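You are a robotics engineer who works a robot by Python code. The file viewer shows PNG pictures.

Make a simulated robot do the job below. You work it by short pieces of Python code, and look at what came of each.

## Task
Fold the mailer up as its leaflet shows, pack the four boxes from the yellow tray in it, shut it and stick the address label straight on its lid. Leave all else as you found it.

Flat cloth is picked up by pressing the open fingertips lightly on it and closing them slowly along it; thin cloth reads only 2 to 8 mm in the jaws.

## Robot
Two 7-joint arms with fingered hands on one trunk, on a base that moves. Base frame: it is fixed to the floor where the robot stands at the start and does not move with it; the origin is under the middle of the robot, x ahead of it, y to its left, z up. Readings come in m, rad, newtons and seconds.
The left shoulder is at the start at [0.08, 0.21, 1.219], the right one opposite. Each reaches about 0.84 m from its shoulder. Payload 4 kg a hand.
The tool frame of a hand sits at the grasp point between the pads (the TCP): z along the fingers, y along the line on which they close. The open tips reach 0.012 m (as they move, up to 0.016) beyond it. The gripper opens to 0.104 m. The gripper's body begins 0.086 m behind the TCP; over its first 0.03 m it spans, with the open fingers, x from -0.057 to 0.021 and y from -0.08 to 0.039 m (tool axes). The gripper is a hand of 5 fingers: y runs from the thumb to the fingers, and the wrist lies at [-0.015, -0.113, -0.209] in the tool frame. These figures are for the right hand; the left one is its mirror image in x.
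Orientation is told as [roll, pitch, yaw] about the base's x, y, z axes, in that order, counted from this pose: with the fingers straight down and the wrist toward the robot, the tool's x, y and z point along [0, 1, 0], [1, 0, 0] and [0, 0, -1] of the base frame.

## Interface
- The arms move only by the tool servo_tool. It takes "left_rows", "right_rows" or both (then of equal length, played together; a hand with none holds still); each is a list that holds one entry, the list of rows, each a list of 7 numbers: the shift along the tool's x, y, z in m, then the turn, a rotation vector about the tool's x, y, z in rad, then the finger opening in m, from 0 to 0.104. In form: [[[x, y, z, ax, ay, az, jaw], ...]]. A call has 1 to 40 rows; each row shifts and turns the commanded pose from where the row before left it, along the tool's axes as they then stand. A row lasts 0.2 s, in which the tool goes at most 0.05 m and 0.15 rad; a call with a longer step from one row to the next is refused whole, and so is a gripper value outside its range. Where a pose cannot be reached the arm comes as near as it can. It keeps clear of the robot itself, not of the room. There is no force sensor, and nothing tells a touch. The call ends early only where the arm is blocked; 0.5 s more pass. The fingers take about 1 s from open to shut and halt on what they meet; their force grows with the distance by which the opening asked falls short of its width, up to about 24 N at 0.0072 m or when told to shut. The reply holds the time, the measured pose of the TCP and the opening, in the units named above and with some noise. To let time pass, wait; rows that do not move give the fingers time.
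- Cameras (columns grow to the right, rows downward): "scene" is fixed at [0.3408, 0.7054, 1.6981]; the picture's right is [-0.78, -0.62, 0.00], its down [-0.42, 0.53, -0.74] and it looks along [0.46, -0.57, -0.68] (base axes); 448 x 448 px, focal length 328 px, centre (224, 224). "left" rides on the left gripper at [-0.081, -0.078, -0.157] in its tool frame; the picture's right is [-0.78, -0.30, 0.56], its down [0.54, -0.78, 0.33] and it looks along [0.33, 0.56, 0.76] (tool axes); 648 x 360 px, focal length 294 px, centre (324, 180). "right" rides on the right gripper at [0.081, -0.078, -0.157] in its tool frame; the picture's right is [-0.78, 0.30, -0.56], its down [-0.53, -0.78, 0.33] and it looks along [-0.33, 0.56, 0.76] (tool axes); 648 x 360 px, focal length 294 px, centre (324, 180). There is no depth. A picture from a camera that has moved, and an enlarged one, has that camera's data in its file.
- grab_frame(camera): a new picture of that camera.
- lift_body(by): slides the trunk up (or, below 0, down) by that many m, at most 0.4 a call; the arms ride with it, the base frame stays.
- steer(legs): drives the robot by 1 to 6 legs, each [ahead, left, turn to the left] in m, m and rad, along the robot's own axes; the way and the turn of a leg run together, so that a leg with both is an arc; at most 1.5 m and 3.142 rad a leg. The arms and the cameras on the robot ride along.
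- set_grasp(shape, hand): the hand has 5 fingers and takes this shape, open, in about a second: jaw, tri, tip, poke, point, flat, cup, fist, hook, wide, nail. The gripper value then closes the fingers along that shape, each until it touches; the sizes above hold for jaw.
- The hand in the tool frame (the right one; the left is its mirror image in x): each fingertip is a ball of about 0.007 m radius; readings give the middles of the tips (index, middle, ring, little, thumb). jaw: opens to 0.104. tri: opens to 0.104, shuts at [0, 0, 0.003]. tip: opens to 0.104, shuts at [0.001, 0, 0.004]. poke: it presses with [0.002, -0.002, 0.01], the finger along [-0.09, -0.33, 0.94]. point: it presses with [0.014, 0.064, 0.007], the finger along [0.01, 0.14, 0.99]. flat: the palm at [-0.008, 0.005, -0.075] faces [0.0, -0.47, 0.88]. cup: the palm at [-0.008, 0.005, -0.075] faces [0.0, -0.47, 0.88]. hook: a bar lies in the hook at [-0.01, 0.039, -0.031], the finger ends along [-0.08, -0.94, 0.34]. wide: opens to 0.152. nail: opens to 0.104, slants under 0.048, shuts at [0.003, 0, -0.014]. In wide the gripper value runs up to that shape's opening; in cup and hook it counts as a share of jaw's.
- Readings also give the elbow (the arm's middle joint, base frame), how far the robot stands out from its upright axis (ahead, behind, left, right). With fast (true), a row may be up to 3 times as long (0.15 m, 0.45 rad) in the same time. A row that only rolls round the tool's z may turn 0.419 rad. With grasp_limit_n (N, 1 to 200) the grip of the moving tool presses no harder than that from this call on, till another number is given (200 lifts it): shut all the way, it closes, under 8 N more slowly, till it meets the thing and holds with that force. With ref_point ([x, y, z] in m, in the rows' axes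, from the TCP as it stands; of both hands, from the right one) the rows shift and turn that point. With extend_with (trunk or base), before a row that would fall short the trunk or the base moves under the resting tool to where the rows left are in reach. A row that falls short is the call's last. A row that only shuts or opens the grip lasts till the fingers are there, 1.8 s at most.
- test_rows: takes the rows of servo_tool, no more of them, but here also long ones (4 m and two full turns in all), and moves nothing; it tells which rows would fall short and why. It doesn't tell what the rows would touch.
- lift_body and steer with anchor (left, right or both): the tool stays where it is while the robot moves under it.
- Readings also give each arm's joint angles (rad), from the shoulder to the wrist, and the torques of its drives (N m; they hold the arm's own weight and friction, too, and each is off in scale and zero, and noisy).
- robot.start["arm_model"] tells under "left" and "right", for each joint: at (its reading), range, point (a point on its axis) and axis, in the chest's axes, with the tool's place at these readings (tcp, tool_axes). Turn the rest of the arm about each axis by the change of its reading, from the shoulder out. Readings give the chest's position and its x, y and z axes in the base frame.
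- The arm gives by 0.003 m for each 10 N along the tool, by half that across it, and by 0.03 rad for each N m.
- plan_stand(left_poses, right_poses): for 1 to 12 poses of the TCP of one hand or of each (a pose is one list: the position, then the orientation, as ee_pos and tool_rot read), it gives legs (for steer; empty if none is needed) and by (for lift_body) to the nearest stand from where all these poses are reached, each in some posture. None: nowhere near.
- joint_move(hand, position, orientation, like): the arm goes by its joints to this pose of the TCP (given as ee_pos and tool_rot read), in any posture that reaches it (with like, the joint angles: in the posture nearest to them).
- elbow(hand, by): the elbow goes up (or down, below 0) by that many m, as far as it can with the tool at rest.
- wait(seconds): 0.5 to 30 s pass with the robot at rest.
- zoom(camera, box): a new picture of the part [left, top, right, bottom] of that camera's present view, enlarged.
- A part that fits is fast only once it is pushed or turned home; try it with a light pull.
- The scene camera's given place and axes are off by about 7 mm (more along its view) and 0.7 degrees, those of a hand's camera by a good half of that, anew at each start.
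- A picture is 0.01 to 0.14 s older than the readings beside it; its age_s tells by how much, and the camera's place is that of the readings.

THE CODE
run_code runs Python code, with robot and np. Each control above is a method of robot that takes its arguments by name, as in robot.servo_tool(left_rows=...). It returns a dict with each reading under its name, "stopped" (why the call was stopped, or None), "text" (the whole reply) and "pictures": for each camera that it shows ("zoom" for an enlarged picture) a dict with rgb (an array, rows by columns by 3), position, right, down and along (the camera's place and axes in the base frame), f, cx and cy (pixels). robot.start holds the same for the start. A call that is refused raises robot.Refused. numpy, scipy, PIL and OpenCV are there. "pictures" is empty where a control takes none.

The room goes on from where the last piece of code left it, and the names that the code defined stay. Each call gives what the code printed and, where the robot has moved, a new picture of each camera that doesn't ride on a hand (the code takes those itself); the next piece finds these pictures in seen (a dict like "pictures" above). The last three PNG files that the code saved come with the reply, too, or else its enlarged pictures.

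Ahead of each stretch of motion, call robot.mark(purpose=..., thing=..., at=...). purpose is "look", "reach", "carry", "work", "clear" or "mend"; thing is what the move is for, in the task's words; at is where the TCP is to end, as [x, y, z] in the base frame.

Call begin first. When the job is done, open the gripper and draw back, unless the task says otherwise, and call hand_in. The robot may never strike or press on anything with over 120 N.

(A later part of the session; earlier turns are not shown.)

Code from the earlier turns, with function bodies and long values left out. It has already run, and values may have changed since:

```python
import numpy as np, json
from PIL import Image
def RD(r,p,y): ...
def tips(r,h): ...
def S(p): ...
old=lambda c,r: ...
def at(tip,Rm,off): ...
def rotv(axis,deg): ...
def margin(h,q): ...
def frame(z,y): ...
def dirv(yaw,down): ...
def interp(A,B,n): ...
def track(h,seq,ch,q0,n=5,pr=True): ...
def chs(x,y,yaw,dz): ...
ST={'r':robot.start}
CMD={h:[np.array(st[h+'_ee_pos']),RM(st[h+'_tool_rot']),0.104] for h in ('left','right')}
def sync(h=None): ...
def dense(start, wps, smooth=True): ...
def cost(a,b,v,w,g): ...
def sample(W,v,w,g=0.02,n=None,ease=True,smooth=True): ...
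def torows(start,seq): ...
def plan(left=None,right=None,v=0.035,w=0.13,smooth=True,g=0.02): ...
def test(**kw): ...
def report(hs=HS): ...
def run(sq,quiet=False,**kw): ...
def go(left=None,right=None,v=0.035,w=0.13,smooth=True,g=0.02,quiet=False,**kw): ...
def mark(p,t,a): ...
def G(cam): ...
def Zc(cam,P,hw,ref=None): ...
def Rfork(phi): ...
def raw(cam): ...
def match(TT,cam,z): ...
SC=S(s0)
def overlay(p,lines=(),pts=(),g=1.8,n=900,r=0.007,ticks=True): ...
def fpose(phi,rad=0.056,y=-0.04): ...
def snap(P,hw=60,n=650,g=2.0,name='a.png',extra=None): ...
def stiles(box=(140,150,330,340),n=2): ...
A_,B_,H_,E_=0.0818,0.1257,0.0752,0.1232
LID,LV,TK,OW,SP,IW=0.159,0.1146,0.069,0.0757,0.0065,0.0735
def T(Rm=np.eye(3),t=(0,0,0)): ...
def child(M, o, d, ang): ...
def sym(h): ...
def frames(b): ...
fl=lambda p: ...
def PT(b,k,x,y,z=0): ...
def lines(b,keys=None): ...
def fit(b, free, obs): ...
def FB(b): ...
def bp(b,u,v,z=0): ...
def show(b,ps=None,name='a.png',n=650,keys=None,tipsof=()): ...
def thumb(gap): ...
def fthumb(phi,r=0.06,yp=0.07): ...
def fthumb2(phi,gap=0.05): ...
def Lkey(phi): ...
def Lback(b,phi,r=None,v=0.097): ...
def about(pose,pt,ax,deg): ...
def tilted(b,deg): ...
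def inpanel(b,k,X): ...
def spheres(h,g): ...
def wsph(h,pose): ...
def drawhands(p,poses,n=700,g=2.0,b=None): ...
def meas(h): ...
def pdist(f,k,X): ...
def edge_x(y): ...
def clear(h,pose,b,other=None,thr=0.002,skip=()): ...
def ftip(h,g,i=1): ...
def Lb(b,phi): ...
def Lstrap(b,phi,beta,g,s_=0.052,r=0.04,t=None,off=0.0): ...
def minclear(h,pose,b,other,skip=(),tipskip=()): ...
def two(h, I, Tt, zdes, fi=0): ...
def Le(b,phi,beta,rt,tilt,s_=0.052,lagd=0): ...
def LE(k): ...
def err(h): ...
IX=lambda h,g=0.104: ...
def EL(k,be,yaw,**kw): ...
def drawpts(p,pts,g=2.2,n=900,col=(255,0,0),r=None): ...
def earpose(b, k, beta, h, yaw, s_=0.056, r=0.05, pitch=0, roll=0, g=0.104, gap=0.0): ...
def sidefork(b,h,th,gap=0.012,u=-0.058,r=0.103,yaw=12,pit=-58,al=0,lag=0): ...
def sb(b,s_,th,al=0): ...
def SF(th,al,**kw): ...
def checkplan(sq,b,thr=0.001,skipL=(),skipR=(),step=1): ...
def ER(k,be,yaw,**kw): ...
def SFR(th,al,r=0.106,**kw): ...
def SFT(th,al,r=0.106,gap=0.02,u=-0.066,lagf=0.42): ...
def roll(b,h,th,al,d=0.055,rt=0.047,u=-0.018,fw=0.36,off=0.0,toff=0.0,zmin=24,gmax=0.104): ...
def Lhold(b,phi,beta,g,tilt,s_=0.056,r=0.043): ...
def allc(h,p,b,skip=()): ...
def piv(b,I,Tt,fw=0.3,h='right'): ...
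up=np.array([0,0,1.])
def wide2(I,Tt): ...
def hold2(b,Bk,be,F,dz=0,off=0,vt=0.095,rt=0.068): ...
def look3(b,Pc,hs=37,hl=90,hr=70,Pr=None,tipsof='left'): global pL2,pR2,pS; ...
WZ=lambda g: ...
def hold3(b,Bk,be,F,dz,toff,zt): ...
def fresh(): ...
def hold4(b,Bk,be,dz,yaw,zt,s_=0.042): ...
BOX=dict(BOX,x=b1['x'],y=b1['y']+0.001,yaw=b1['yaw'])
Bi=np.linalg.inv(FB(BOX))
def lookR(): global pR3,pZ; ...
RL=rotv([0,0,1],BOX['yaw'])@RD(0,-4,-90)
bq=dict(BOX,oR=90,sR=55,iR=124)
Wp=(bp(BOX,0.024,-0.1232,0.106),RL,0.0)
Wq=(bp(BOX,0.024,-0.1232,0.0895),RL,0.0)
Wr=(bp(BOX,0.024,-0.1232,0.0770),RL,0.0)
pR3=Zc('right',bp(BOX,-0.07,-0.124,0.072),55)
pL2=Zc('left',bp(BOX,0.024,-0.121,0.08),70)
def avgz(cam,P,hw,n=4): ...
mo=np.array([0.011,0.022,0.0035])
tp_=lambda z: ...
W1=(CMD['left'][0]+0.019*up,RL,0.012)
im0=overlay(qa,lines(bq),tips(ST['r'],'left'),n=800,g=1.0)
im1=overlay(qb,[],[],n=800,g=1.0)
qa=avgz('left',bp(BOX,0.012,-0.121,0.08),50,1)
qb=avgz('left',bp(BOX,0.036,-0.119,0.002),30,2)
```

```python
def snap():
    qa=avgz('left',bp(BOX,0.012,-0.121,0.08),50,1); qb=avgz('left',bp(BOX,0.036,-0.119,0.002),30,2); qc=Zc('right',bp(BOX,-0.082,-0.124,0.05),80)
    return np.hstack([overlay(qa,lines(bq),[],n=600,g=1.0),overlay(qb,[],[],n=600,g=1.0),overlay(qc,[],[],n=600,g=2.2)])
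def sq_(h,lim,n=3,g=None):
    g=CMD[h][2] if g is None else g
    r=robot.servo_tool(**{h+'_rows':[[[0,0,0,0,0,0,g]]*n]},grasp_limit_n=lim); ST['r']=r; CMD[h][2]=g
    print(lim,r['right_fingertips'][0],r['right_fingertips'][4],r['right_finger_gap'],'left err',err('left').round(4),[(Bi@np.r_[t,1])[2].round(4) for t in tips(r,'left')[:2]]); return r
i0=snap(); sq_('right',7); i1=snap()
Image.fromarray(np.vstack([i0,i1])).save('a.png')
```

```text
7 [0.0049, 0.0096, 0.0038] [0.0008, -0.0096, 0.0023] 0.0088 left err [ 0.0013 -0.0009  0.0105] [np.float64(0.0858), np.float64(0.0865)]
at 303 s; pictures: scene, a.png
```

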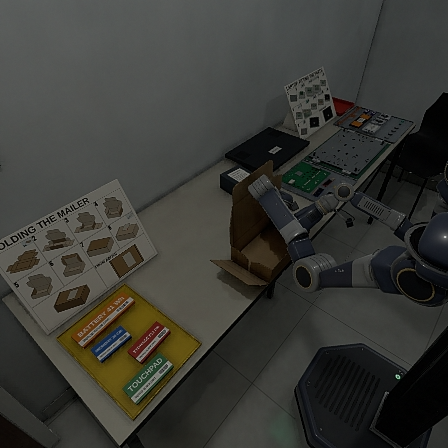

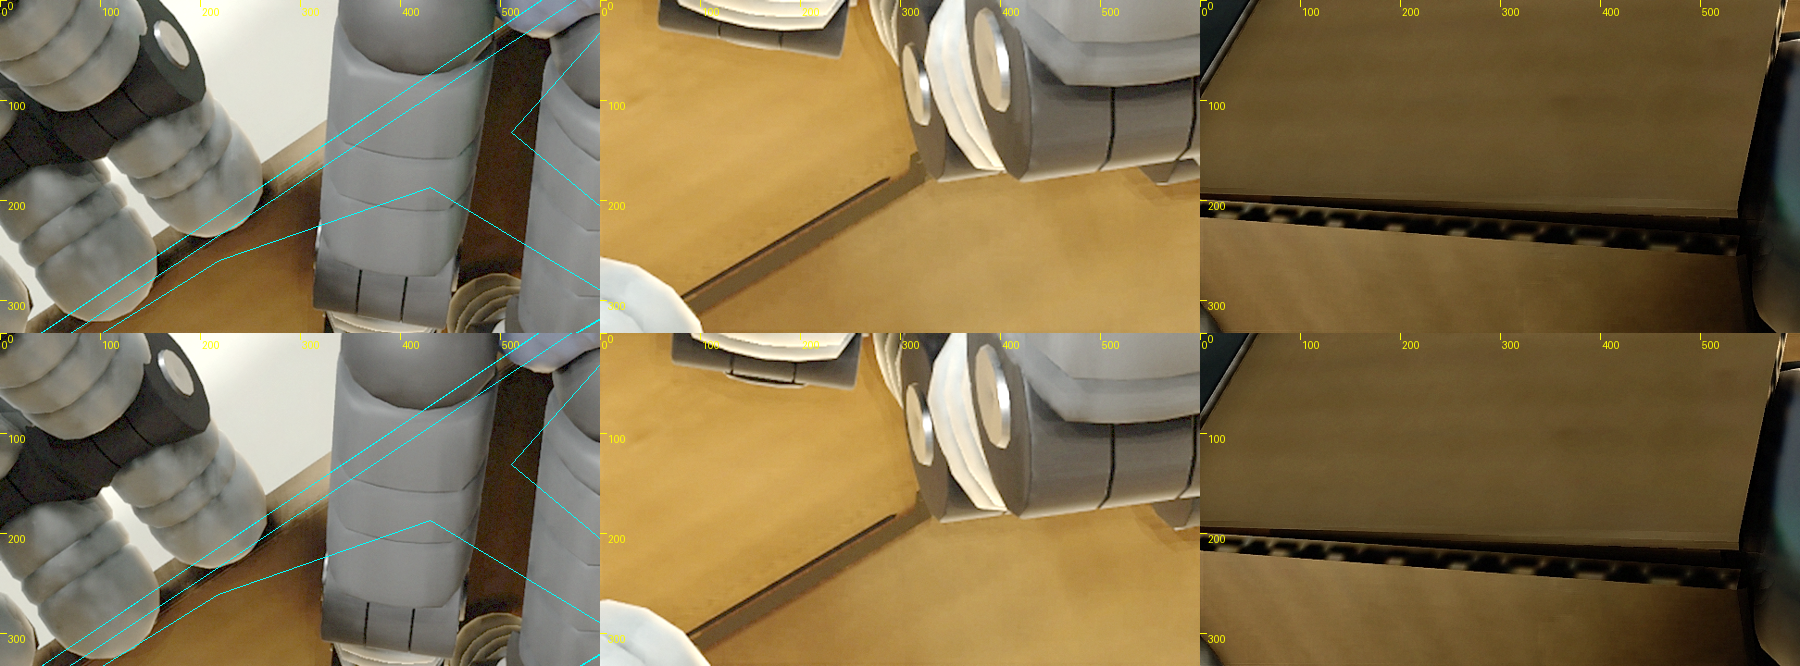

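```python
sq_('right',4,2); i0=snap()
mark('work','spine of the right double wall',tp_(0.069)[0])
go(left=[tp_(0.069)],v=0.002); print([(Bi@np.r_[t,1])[:3].round(4) for t in tips(ST['r'],'left')],ST['r']['right_fingertips'])
i1=snap()
Image.fromarray(np.vstack([i0,i1])).save('a.png')
qb=avgz('left',bp(BOX,0.036,-0.119,0.002),30,4); Image.fromarray(overlay(qb,[],[],n=1100,g=1.0)).save('b.png')
```

```text
4 [0.0065, 0.0104, 0.0043] [0.0008, -0.0096, 0.0023] 0.008 left err [ 0.0012 -0.0008  0.0106] [np.float64(0.0859), np.float64(0.0855)]
left P [ 0.7541 -0.1369  0.8877] err mm [ 1.3 -1.2 15.7] rot err deg [-2.  -0.4  0.1] gap 0.0301 q [-0.23  0.86 -0.25  0.93  0.87 -1.44 -1.13] tq [ 1.5  3.  -2.5 -1.4 -2.9 -0.1 -0.6]
[array([ 0.0213, -0.1247,  0.0853]), array([ 0.0383, -0.1211,  0.0849]), array([ 0.0547, -0.1213,  0.0903]), array([ 0.0698, -0.1228,  0.101 ]), array([ 0.0278, -0.0776,  0.0813])] [[0.0065, 0.0104, 0.0043], [-0.0113, 0.011, 0.0039], [-0.0277, 0.0112, 0.0007], [-0.0437, 0.0086, -0.012], [0.0008, -0.0096, 0.0023]]
at 306 s; pictures: scene, a.png, b.png
```

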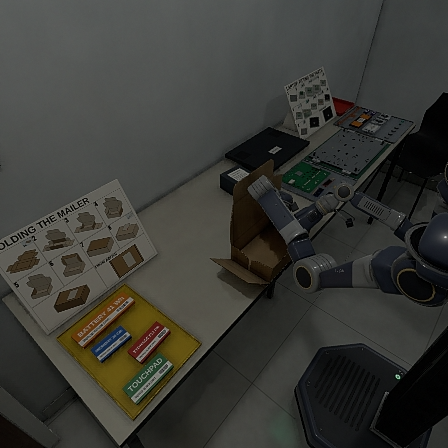

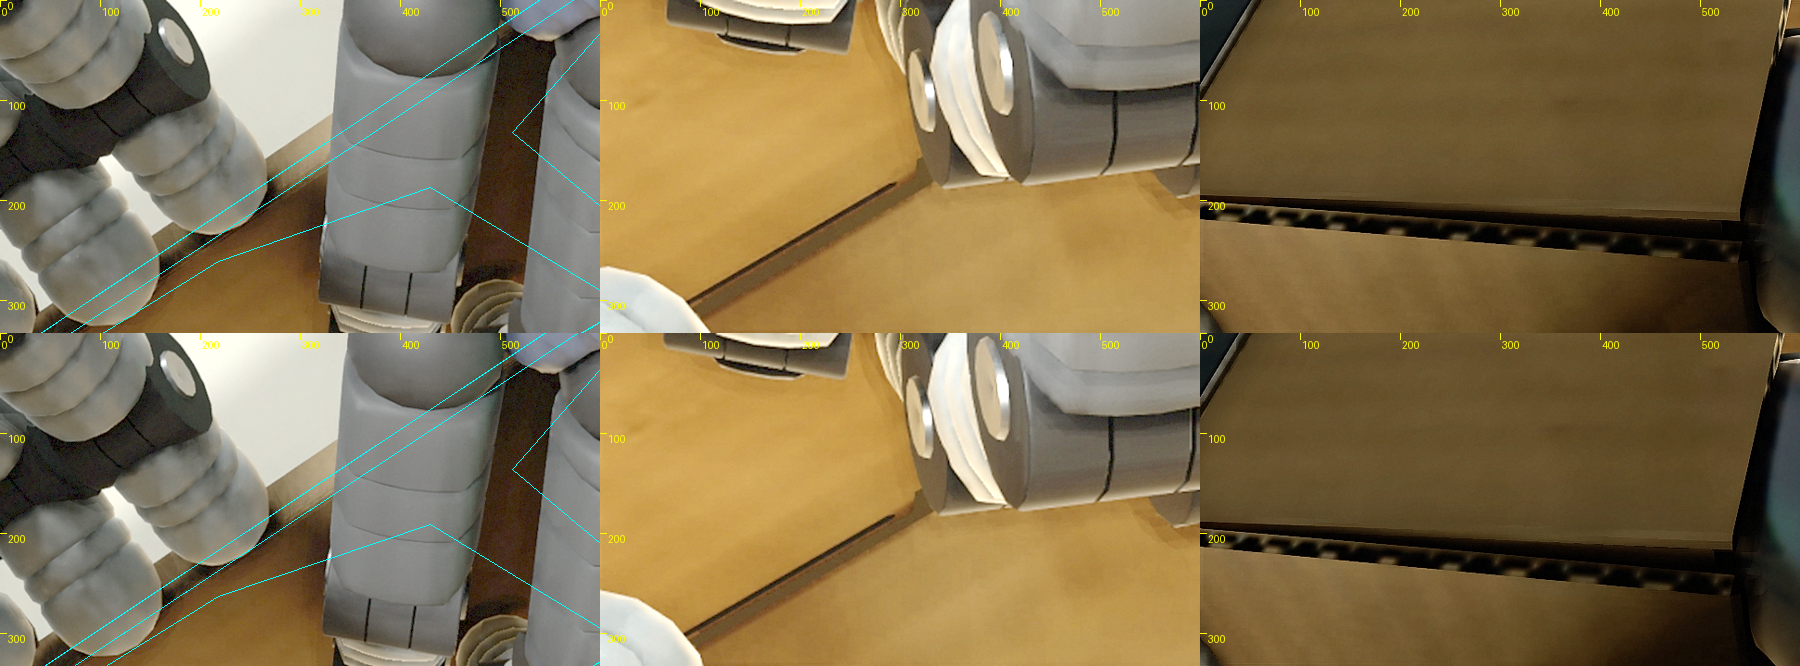

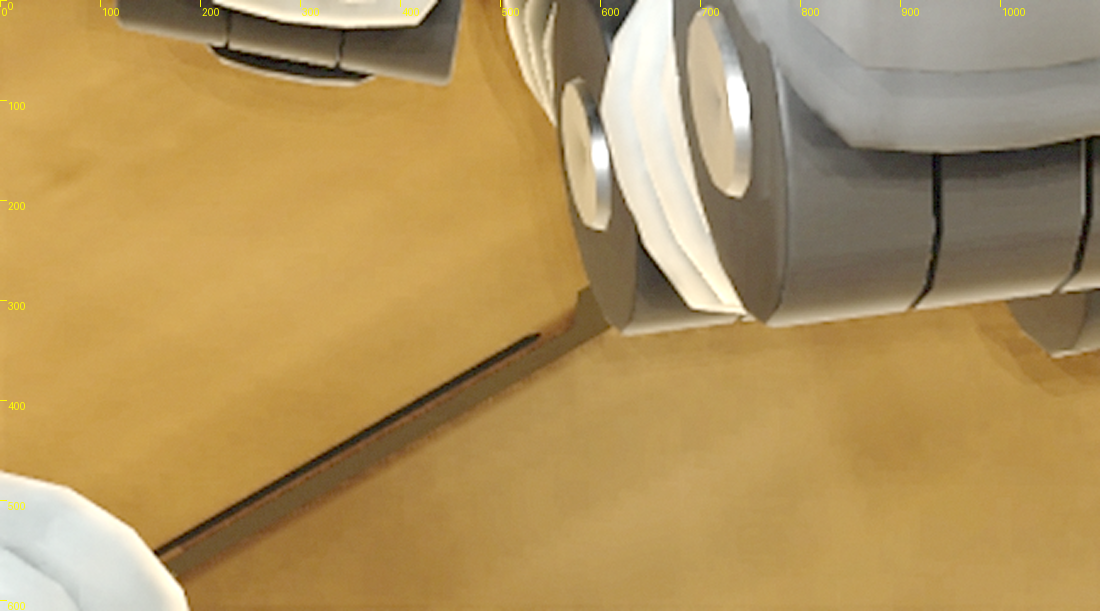

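```python
mark('work','right double wall of the mailer',tp_(0.096)[0])
go(right=[(CMD['right'][0]+np.array([-0.002,0,0.004]),CMD['right'][1],0.022)],v=0.004,g=0.012,grasp_limit_n=14); print(ST['r']['right_fingertips'])
i0=snap()
go(left=[tp_(0.096)],v=0.005); report(['right']); print(ST['r']['right_fingertips'])
i1=snap()
Image.fromarray(np.vstack([i0,i1])).save('a.png')
qb=avgz('left',bp(BOX,0.036,-0.119,0.002),30,4); Image.fromarray(overlay(qb,[],[],n=1100,g=1.0)).save('b.png')
```

```text
right P [ 0.7138 -0.1603  0.8221] err mm [-2.7  1.   0.5] rot err deg [-0.1 -0.2  0.2] gap 0.0223 q [ 0.86  0.15 -0.89  1.68  0.78 -1.18 -1.8 ] tq [0.6 4.8 0.3 4.4 0.6 0.8 0. ]
[[0.0054, 0.0179, 0.0041], [-0.011, 0.018, 0.0041], [-0.028, 0.019, -0.0008], [-0.0427, 0.0199, -0.013], [-0.0002, -0.0187, 0.0016]]
left P [ 0.7532 -0.1358  0.9008] err mm [ 0.4 -0.1  1.8] rot err deg [-0.1  0.1 -0. ] gap 0.0297 q [-0.23  0.87 -0.26  0.97  0.84 -1.49 -1.09] tq [ 1.2 14.2  1.1  5.8  0.7  0.4 -0.1]
right P [ 0.7158 -0.1621  0.8215] err mm [-0.7 -0.8 -0.1] rot err deg [-0.  -0.1  0.2] gap 0.0203 q [ 0.86  0.14 -0.89  1.68  0.78 -1.18 -1.8 ] tq [0.4 4.2 0.1 4.5 0.7 1.1 0. ]
[[0.0051, 0.0153, 0.0042], [-0.0105, 0.0157, 0.0026], [-0.0271, 0.0142, 0.0006], [-0.0423, 0.0157, -0.0128], [0.0011, -0.0143, 0.0022]]
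at 309 s; pictures: scene, a.png, b.png
```

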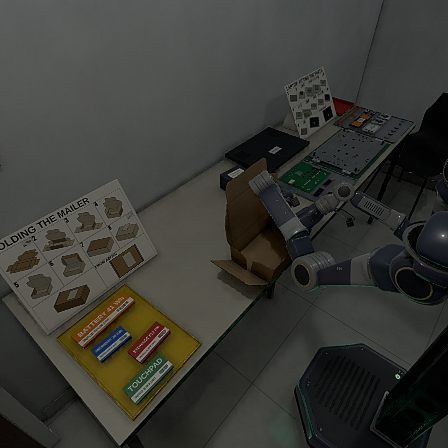

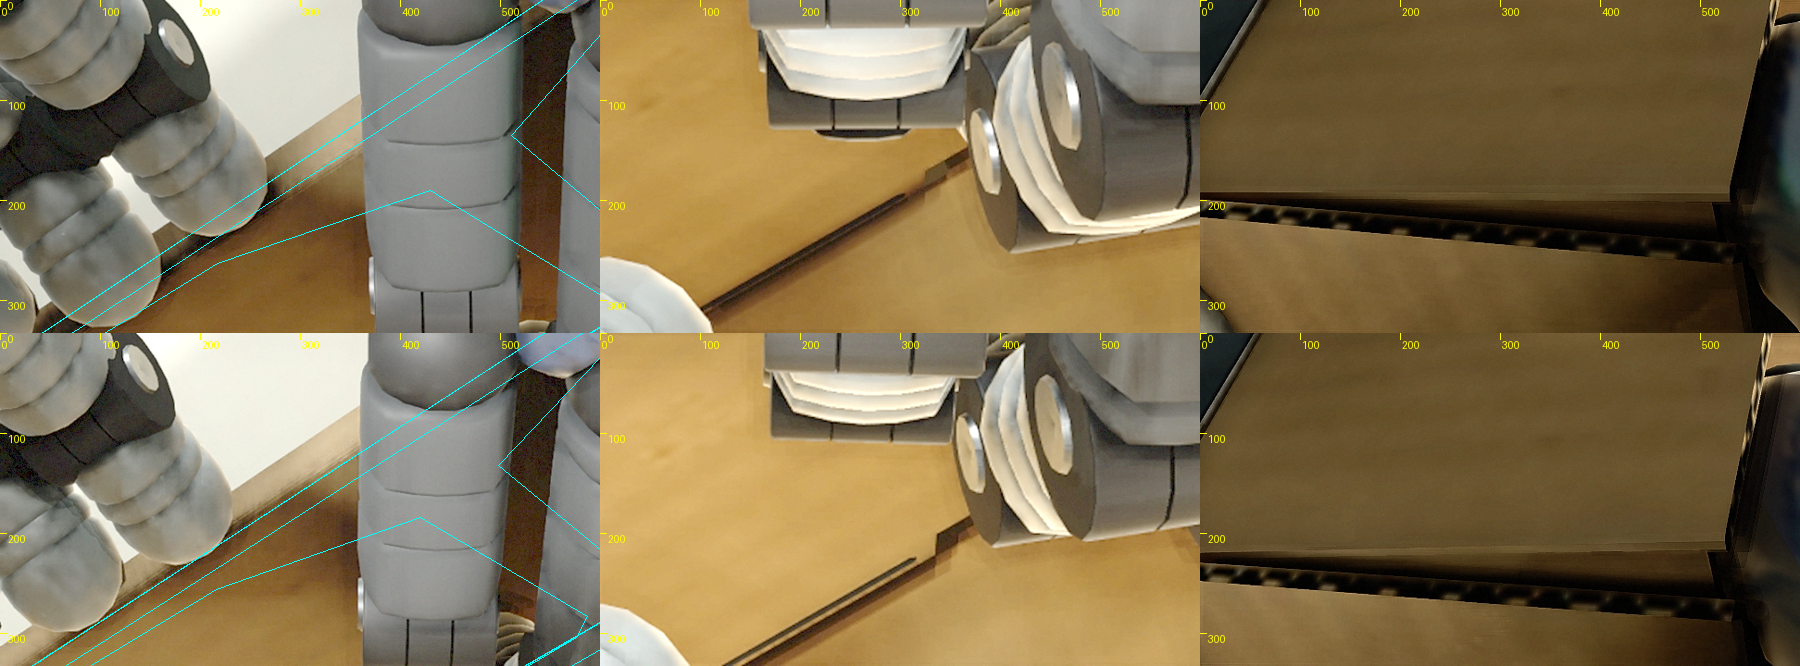

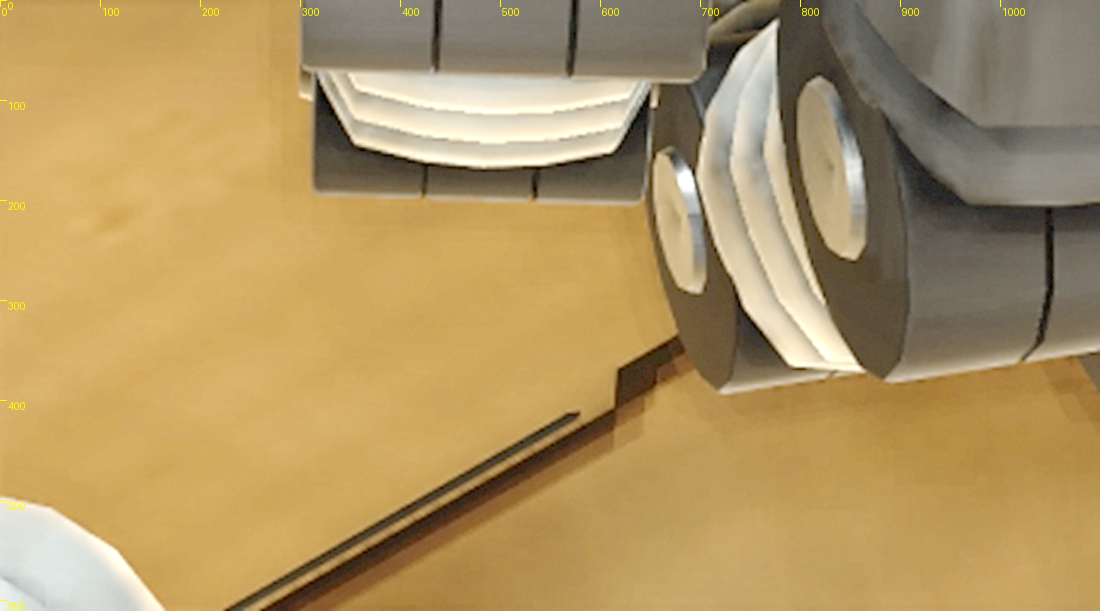

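```python
pW=Zc('scene',bp(BOX,0,-0.02,0.06),62,SC); pL=G('left'); pR=G('right')
Image.fromarray(overlay(pW,[],[],n=1000,g=2.4)).save('a.png')
Image.fromarray(np.vstack([overlay(pL,[],[],n=1100,g=1.8),overlay(pR,[],[],n=1100,g=1.8)])).save('b.png')
print(robot.start['text'][:3000])
```

```text
clock: 0.0
left_ee_pos: [0.49, 0.0594, 1.0136]
left_tool_rot: [-0.001, 0.005, 0.0]
left_finger_gap: 0.1037
left_shape: jaw
left_fingertips: [[-0.0064, 0.0583, 0.0023], [0.0111, 0.0592, 0.0044], [0.028, 0.0601, 0.0006], [0.043, 0.0561, -0.0189], [0.0003, -0.0584, 0.0025]]
left_joint angles: [-0.347, 0.654, -0.105, 1.871, -0.215, -1.922, 0.312]
left_joint torques: [1.07, 10.25, -0.33, 4.0, -0.4, 0.76, -0.08]
left_elbow: [0.236, 0.1554, 0.967]
right_ee_pos: [0.3913, -0.2993, 0.9907]
right_tool_rot: [0.0, 0.001, 0.0]
right_finger_gap: 0.1035
right_shape: jaw
right_fingertips: [[0.0066, 0.0581, 0.0026], [-0.0103, 0.0587, 0.0042], [-0.0275, 0.0596, 0.0], [-0.0432, 0.0569, -0.0193], [0.0001, -0.0597, 0.0016]]
right_joint angles: [0.428, 0.365, 0.066, 2.25, 0.297, -2.012, -0.286]
right_joint torques: [0.56, 6.95, -0.33, 2.73, 0.2, 1.21, 0.0]
right_elbow: [0.1609, -0.2463, 0.9323]
trunk travel left (down, up): [-0.594, 0.246]
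robot x, y, heading: [-0.0001, -0.0006, -0.002]
stands out: [0.566, 0.27, 0.292, 0.362]
chest position: [0.0025, -0.0009, 1.2181]
chest axes: [[1.0, 0.0, -0.0022], [0.0, 1.0, 0.0006], [0.0022, -0.0006, 1.0]]
at 309 s; pictures: a.png, b.png
```

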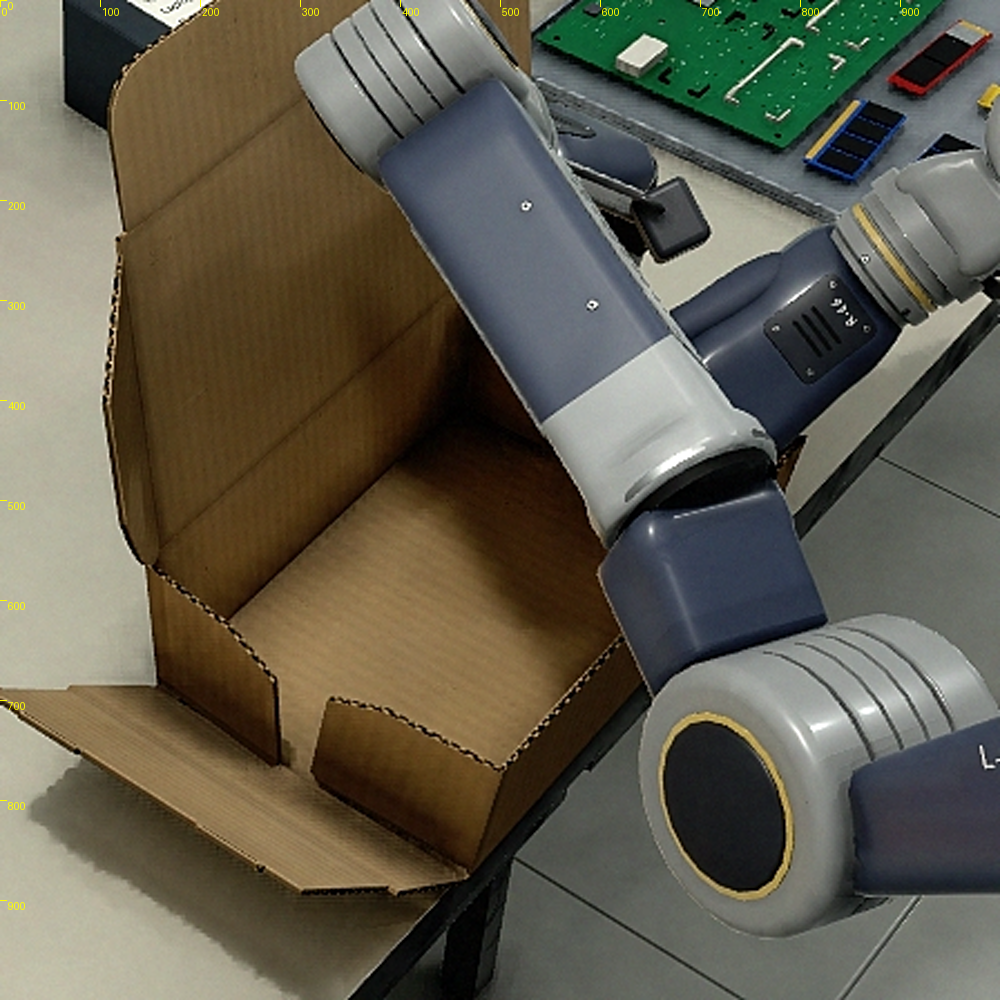

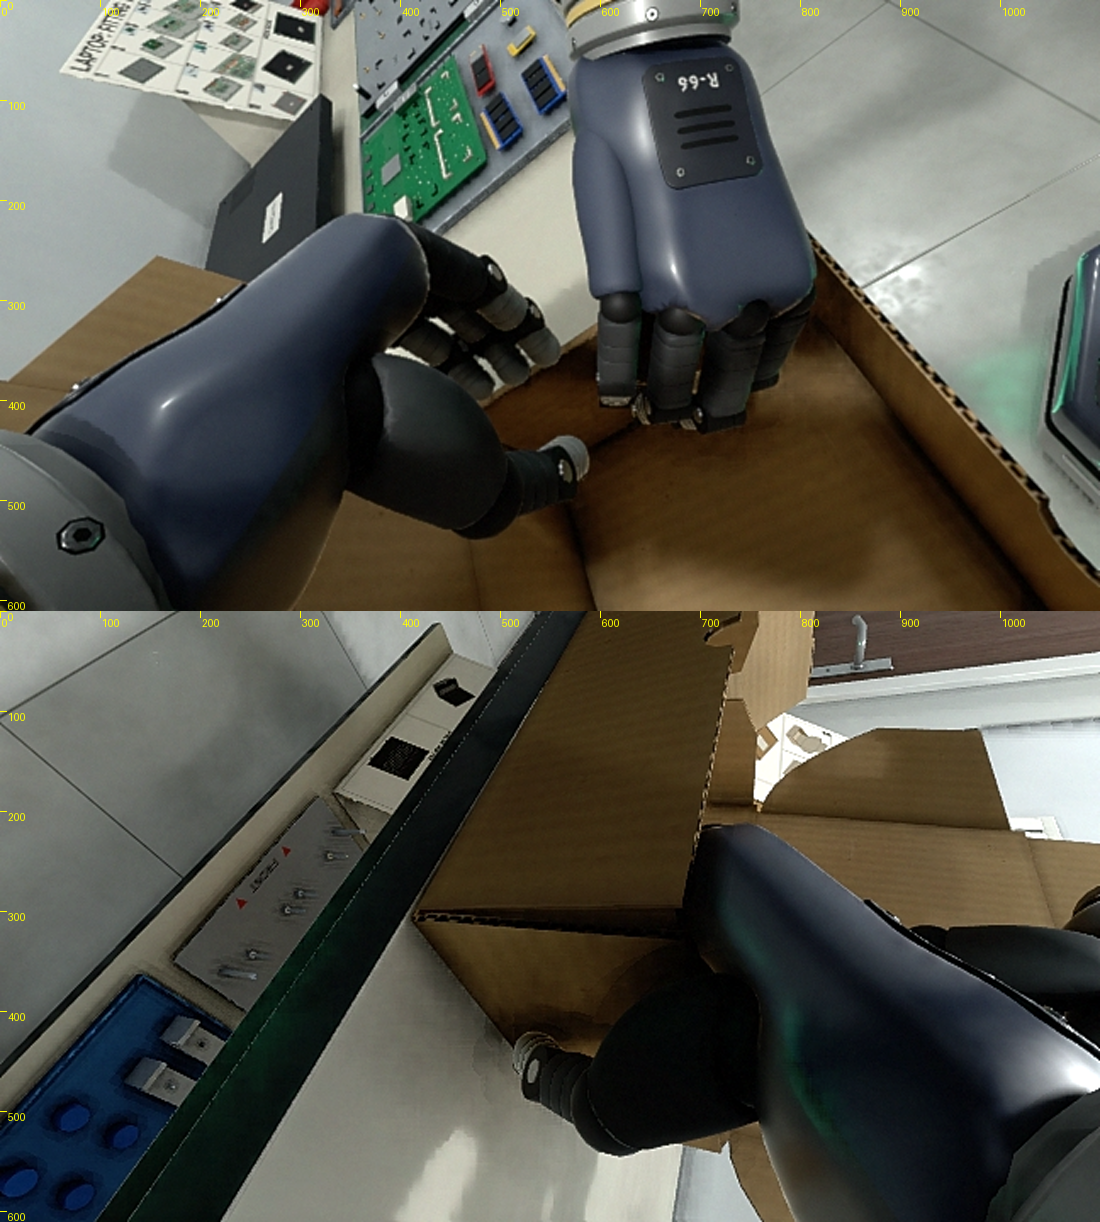

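```python
obs=[(pW,1000,150,568,'Bk',H_,E_),(pW,1000,275,678,'eBL',0.0772,-0.057),(pW,1000,280,762,'eBL',0.0772,-0.007),(pW,1000,301,891,'iL',IW,0.0758),(pW,1000,470,876,'base',-A_,B_),(pW,1000,503,768,'F',H_,-E_),(pW,1000,330,700,'eFL',0.0772,0.057),(pW,1000,119,237,'lid',LID,LV),(pW,1000,157,686,'base',A_,B_),(pW,1000,804,437,'F',H_,E_),(pR,1100,416,917-611,'base',-A_,-B_)]
b1=fit(dict(bq,Bk=83,F=83),['x','y','yaw','Bk','F','oL','eBL','eFL'],obs)
Image.fromarray(overlay(pW,lines(b1),[],n=1000,g=2.4)).save('a.png')
BOX=dict(b1,oR=87,sR=60,iR=112); Bi=np.linalg.inv(FB(BOX)); B3=FB(BOX)[:3,:3]
Hh=hold4(BOX,BOX['Bk'],BOX['eBL'],0.008,14,0.094)
Wl=(bp(BOX,0.015,-0.05,0.125),RL,0.03); Wm=(bp(BOX,-0.02,0.05,0.128),rotv([0,0,1],BOX['yaw'])@RD(0,-2,-10),0.12)
sq=plan(left=[(CMD['left'][0]+0.015*up,RL,0.03),Wl,Wm,(Hh[0]+0.012*up,Hh[1],0.152),Hh],v=0.03,w=0.14,g=0.018)
checkplan({'left':[(p,r_,min(g_,0.104)) for p,r_,g_ in sq['left']]},BOX,thr=0.003)
```

```text
{'x': 0.7323, 'y': -0.043, 'yaw': -0.5539, 'Bk': 83.1278, 'F': 84.2394, 'oL': 40.1625, 'eBL': 80.4669, 'eFL': 84.7027} res mm [4.  0.2 0.4 1.  1.7 0.3 0.  1.8 1.3 0.7 1.5]
17 rows 15 l F:ttip 2 | 16 l F:ttip -8, eBL:mtip 1
at 309 s; pictures: a.png
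```

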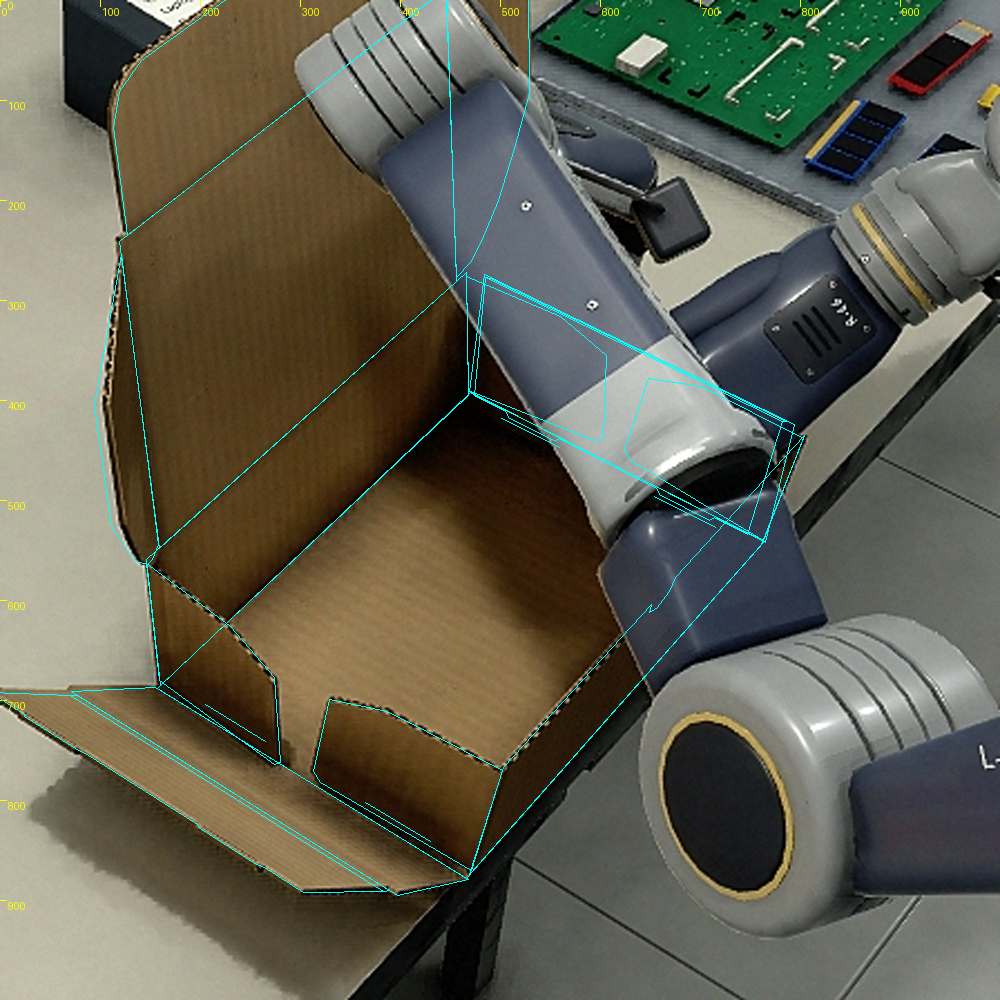

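```python
mark('mend','front wall and back-left ear of the mailer',Hh[0])
run(sq,grasp_limit_n=200); print(ST['r']['left_fingertips'])
look3(BOX,PT(BOX,'eBL',0.042,-0.07),hl=60,hr=50)
tp=tips(ST['r'],'left'); print((np.linalg.inv(frames(BOX)['eBL'])@np.r_[tp[1],1]).round(4))
pW=Zc('scene',bp(BOX,0,-0.02,0.06),62,SC)
Image.fromarray(overlay(pW,lines(BOX),[],n=1000,g=2.4)).save('b.png')
```

```text
left P [0.703  0.0627 0.8803] err mm [-0.3  1.   1.4] rot err deg [ 0.  -0.2 -0.1] gap 0.1517 q [-0.18  0.27 -0.19  1.83 -0.27 -1.54  0.48] tq [ 1.4  7.1 -0.5  6.1 -0.6  0.8 -0.1]
[[-0.0063, 0.0842, -0.015], [0.0122, 0.0832, -0.0132], [0.028, 0.0829, -0.017], [0.0458, 0.0774, -0.0381], [0.0007, -0.0844, -0.0153]]
[ 0.0438 -0.0874 -0.0012  1.    ]
at 313 s; pictures: scene, a.png, b.png
```

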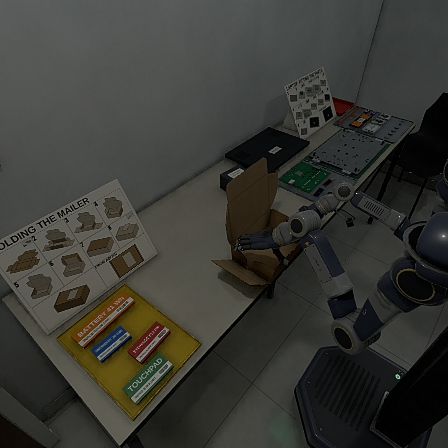

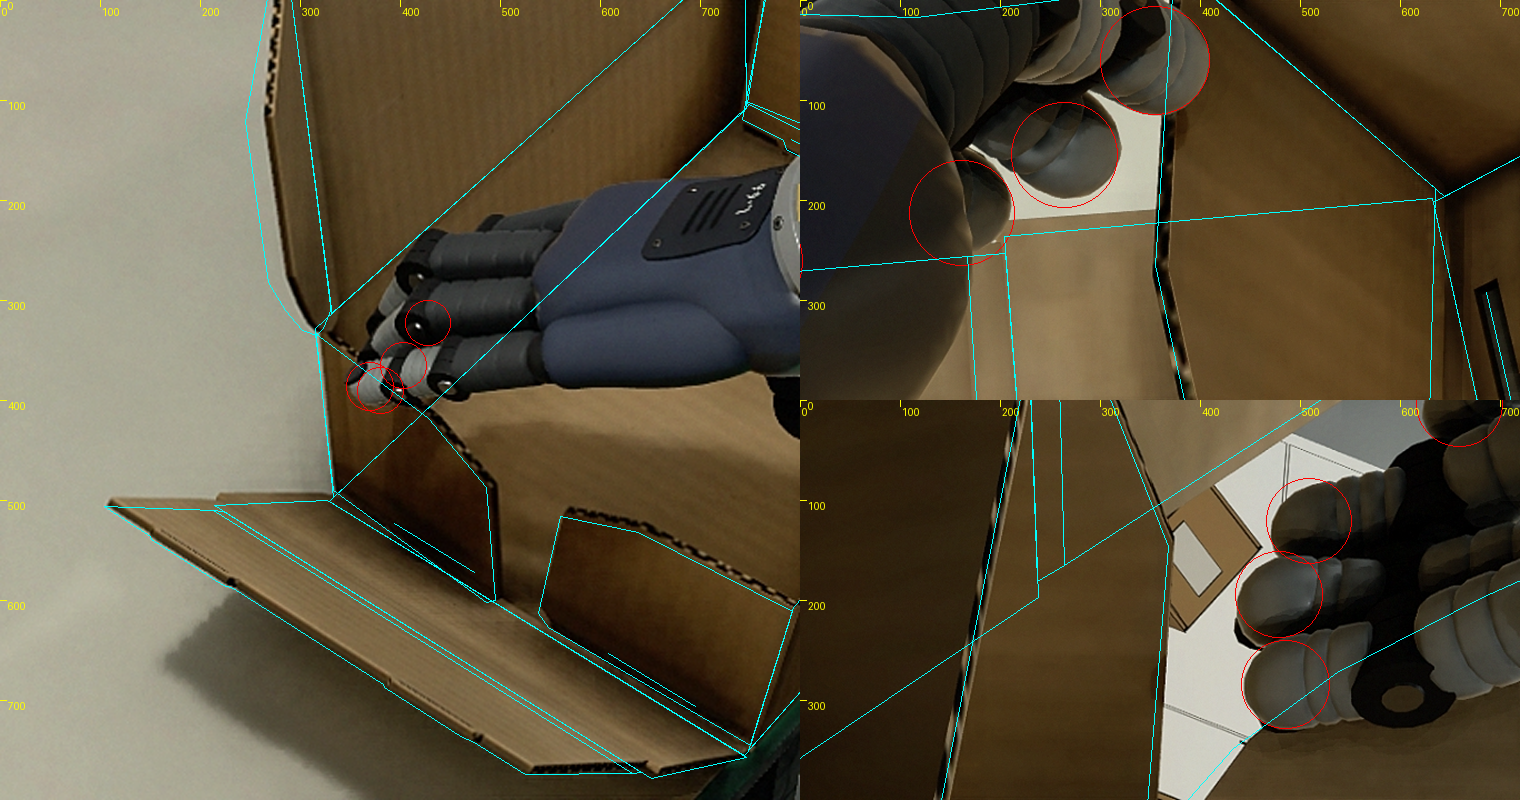

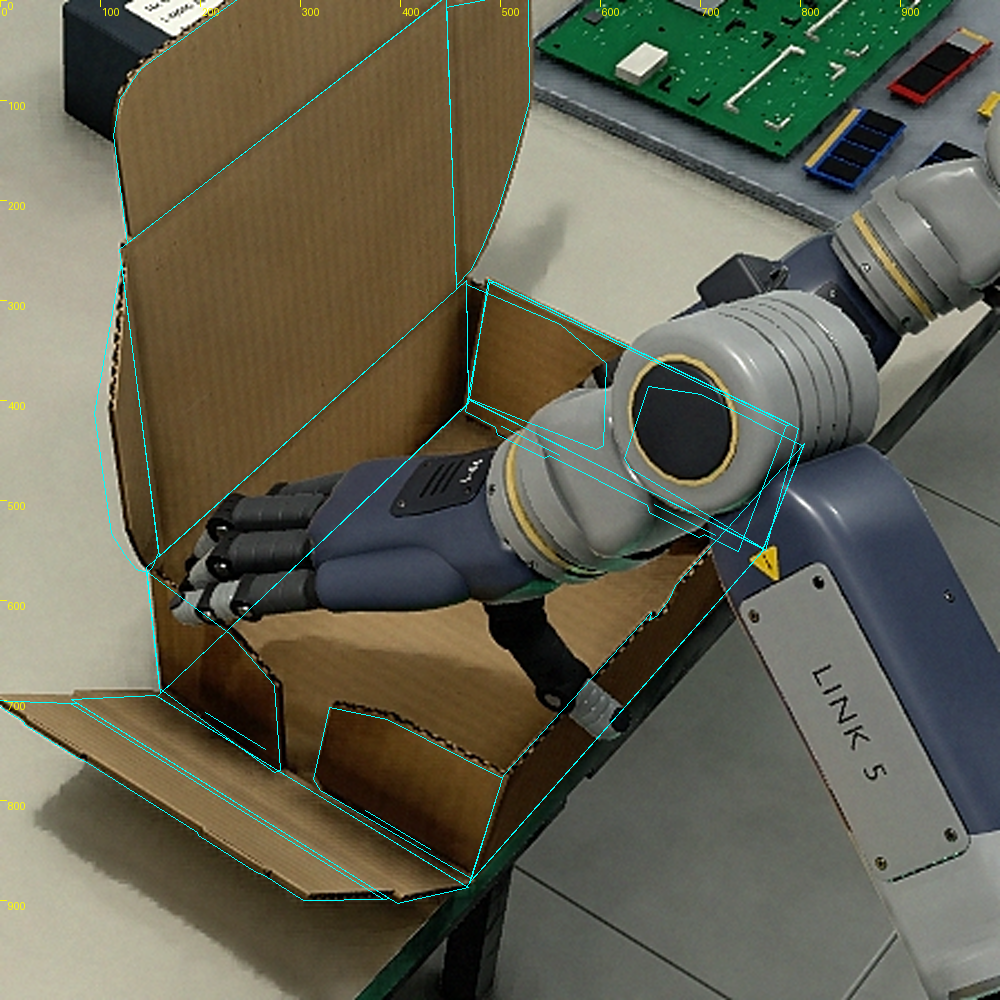

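```python
H=[hold4(BOX,83,85,0.001,14,0.084),hold4(BOX,86,87,-0.003,15,0.074),hold4(BOX,89,88,-0.0035,18,0.068),hold4(BOX,89.5,88,-0.004,26,0.068),hold4(BOX,89.5,88,-0.0045,34,0.067)]
mark('work','front and back walls of the mailer',H[-1][0])
go(left=H,v=0.007,w=0.06); print(ST['r']['left_fingertips']); report(['right'])
bb=dict(BOX,Bk=89,eBL=88,F=88)
look3(bb,bp(BOX,0.02,0.1,0.06),hl=110,hr=110,Pr=bp(BOX,-0.08,-0.1,0.06))
tp=tips(ST['r'],'left'); print((np.linalg.inv(frames(bb)['eBL'])@np.r_[tp[1],1]).round(4),(np.linalg.inv(frames(bb)['F'])@np.r_[tp[4],1]).round(4))
pW=Zc('scene',bp(BOX,0,-0.02,0.06),62,SC)
Image.fromarray(overlay(pW,lines(bb),[],n=1000,g=2.4)).save('b.png')
```

```text
left P [0.7069 0.0321 0.8607] err mm [-1.   1.2  3.5] rot err deg [ 0.4 -0.5 -0.7] gap 0.1518 q [-0.35  0.32 -0.26  1.66 -0.55 -1.62  0.98] tq [ 1.1  5.7 -0.4  2.8  0.3  0.2  0.2]
[[-0.0063, 0.0842, -0.015], [0.0122, 0.0832, -0.0132], [0.028, 0.0829, -0.017], [0.0456, 0.0777, -0.0377], [0.0031, -0.0843, -0.0152]]
right P [ 0.7143 -0.1588  0.8237] err mm [-2.2  2.5  2.1] rot err deg [-0.1 -0.1  0.3] gap 0.0176 q [ 0.85  0.15 -0.89  1.68  0.78 -1.18 -1.79] tq [0.1 4.4 0.1 4.2 0.5 0.4 0.1]
[ 0.0436 -0.0774 -0.0008  1.    ] [ 0.0702 -0.0359 -0.0177  1.    ]
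at 316 s; pictures: scene, a.png, b.png
```

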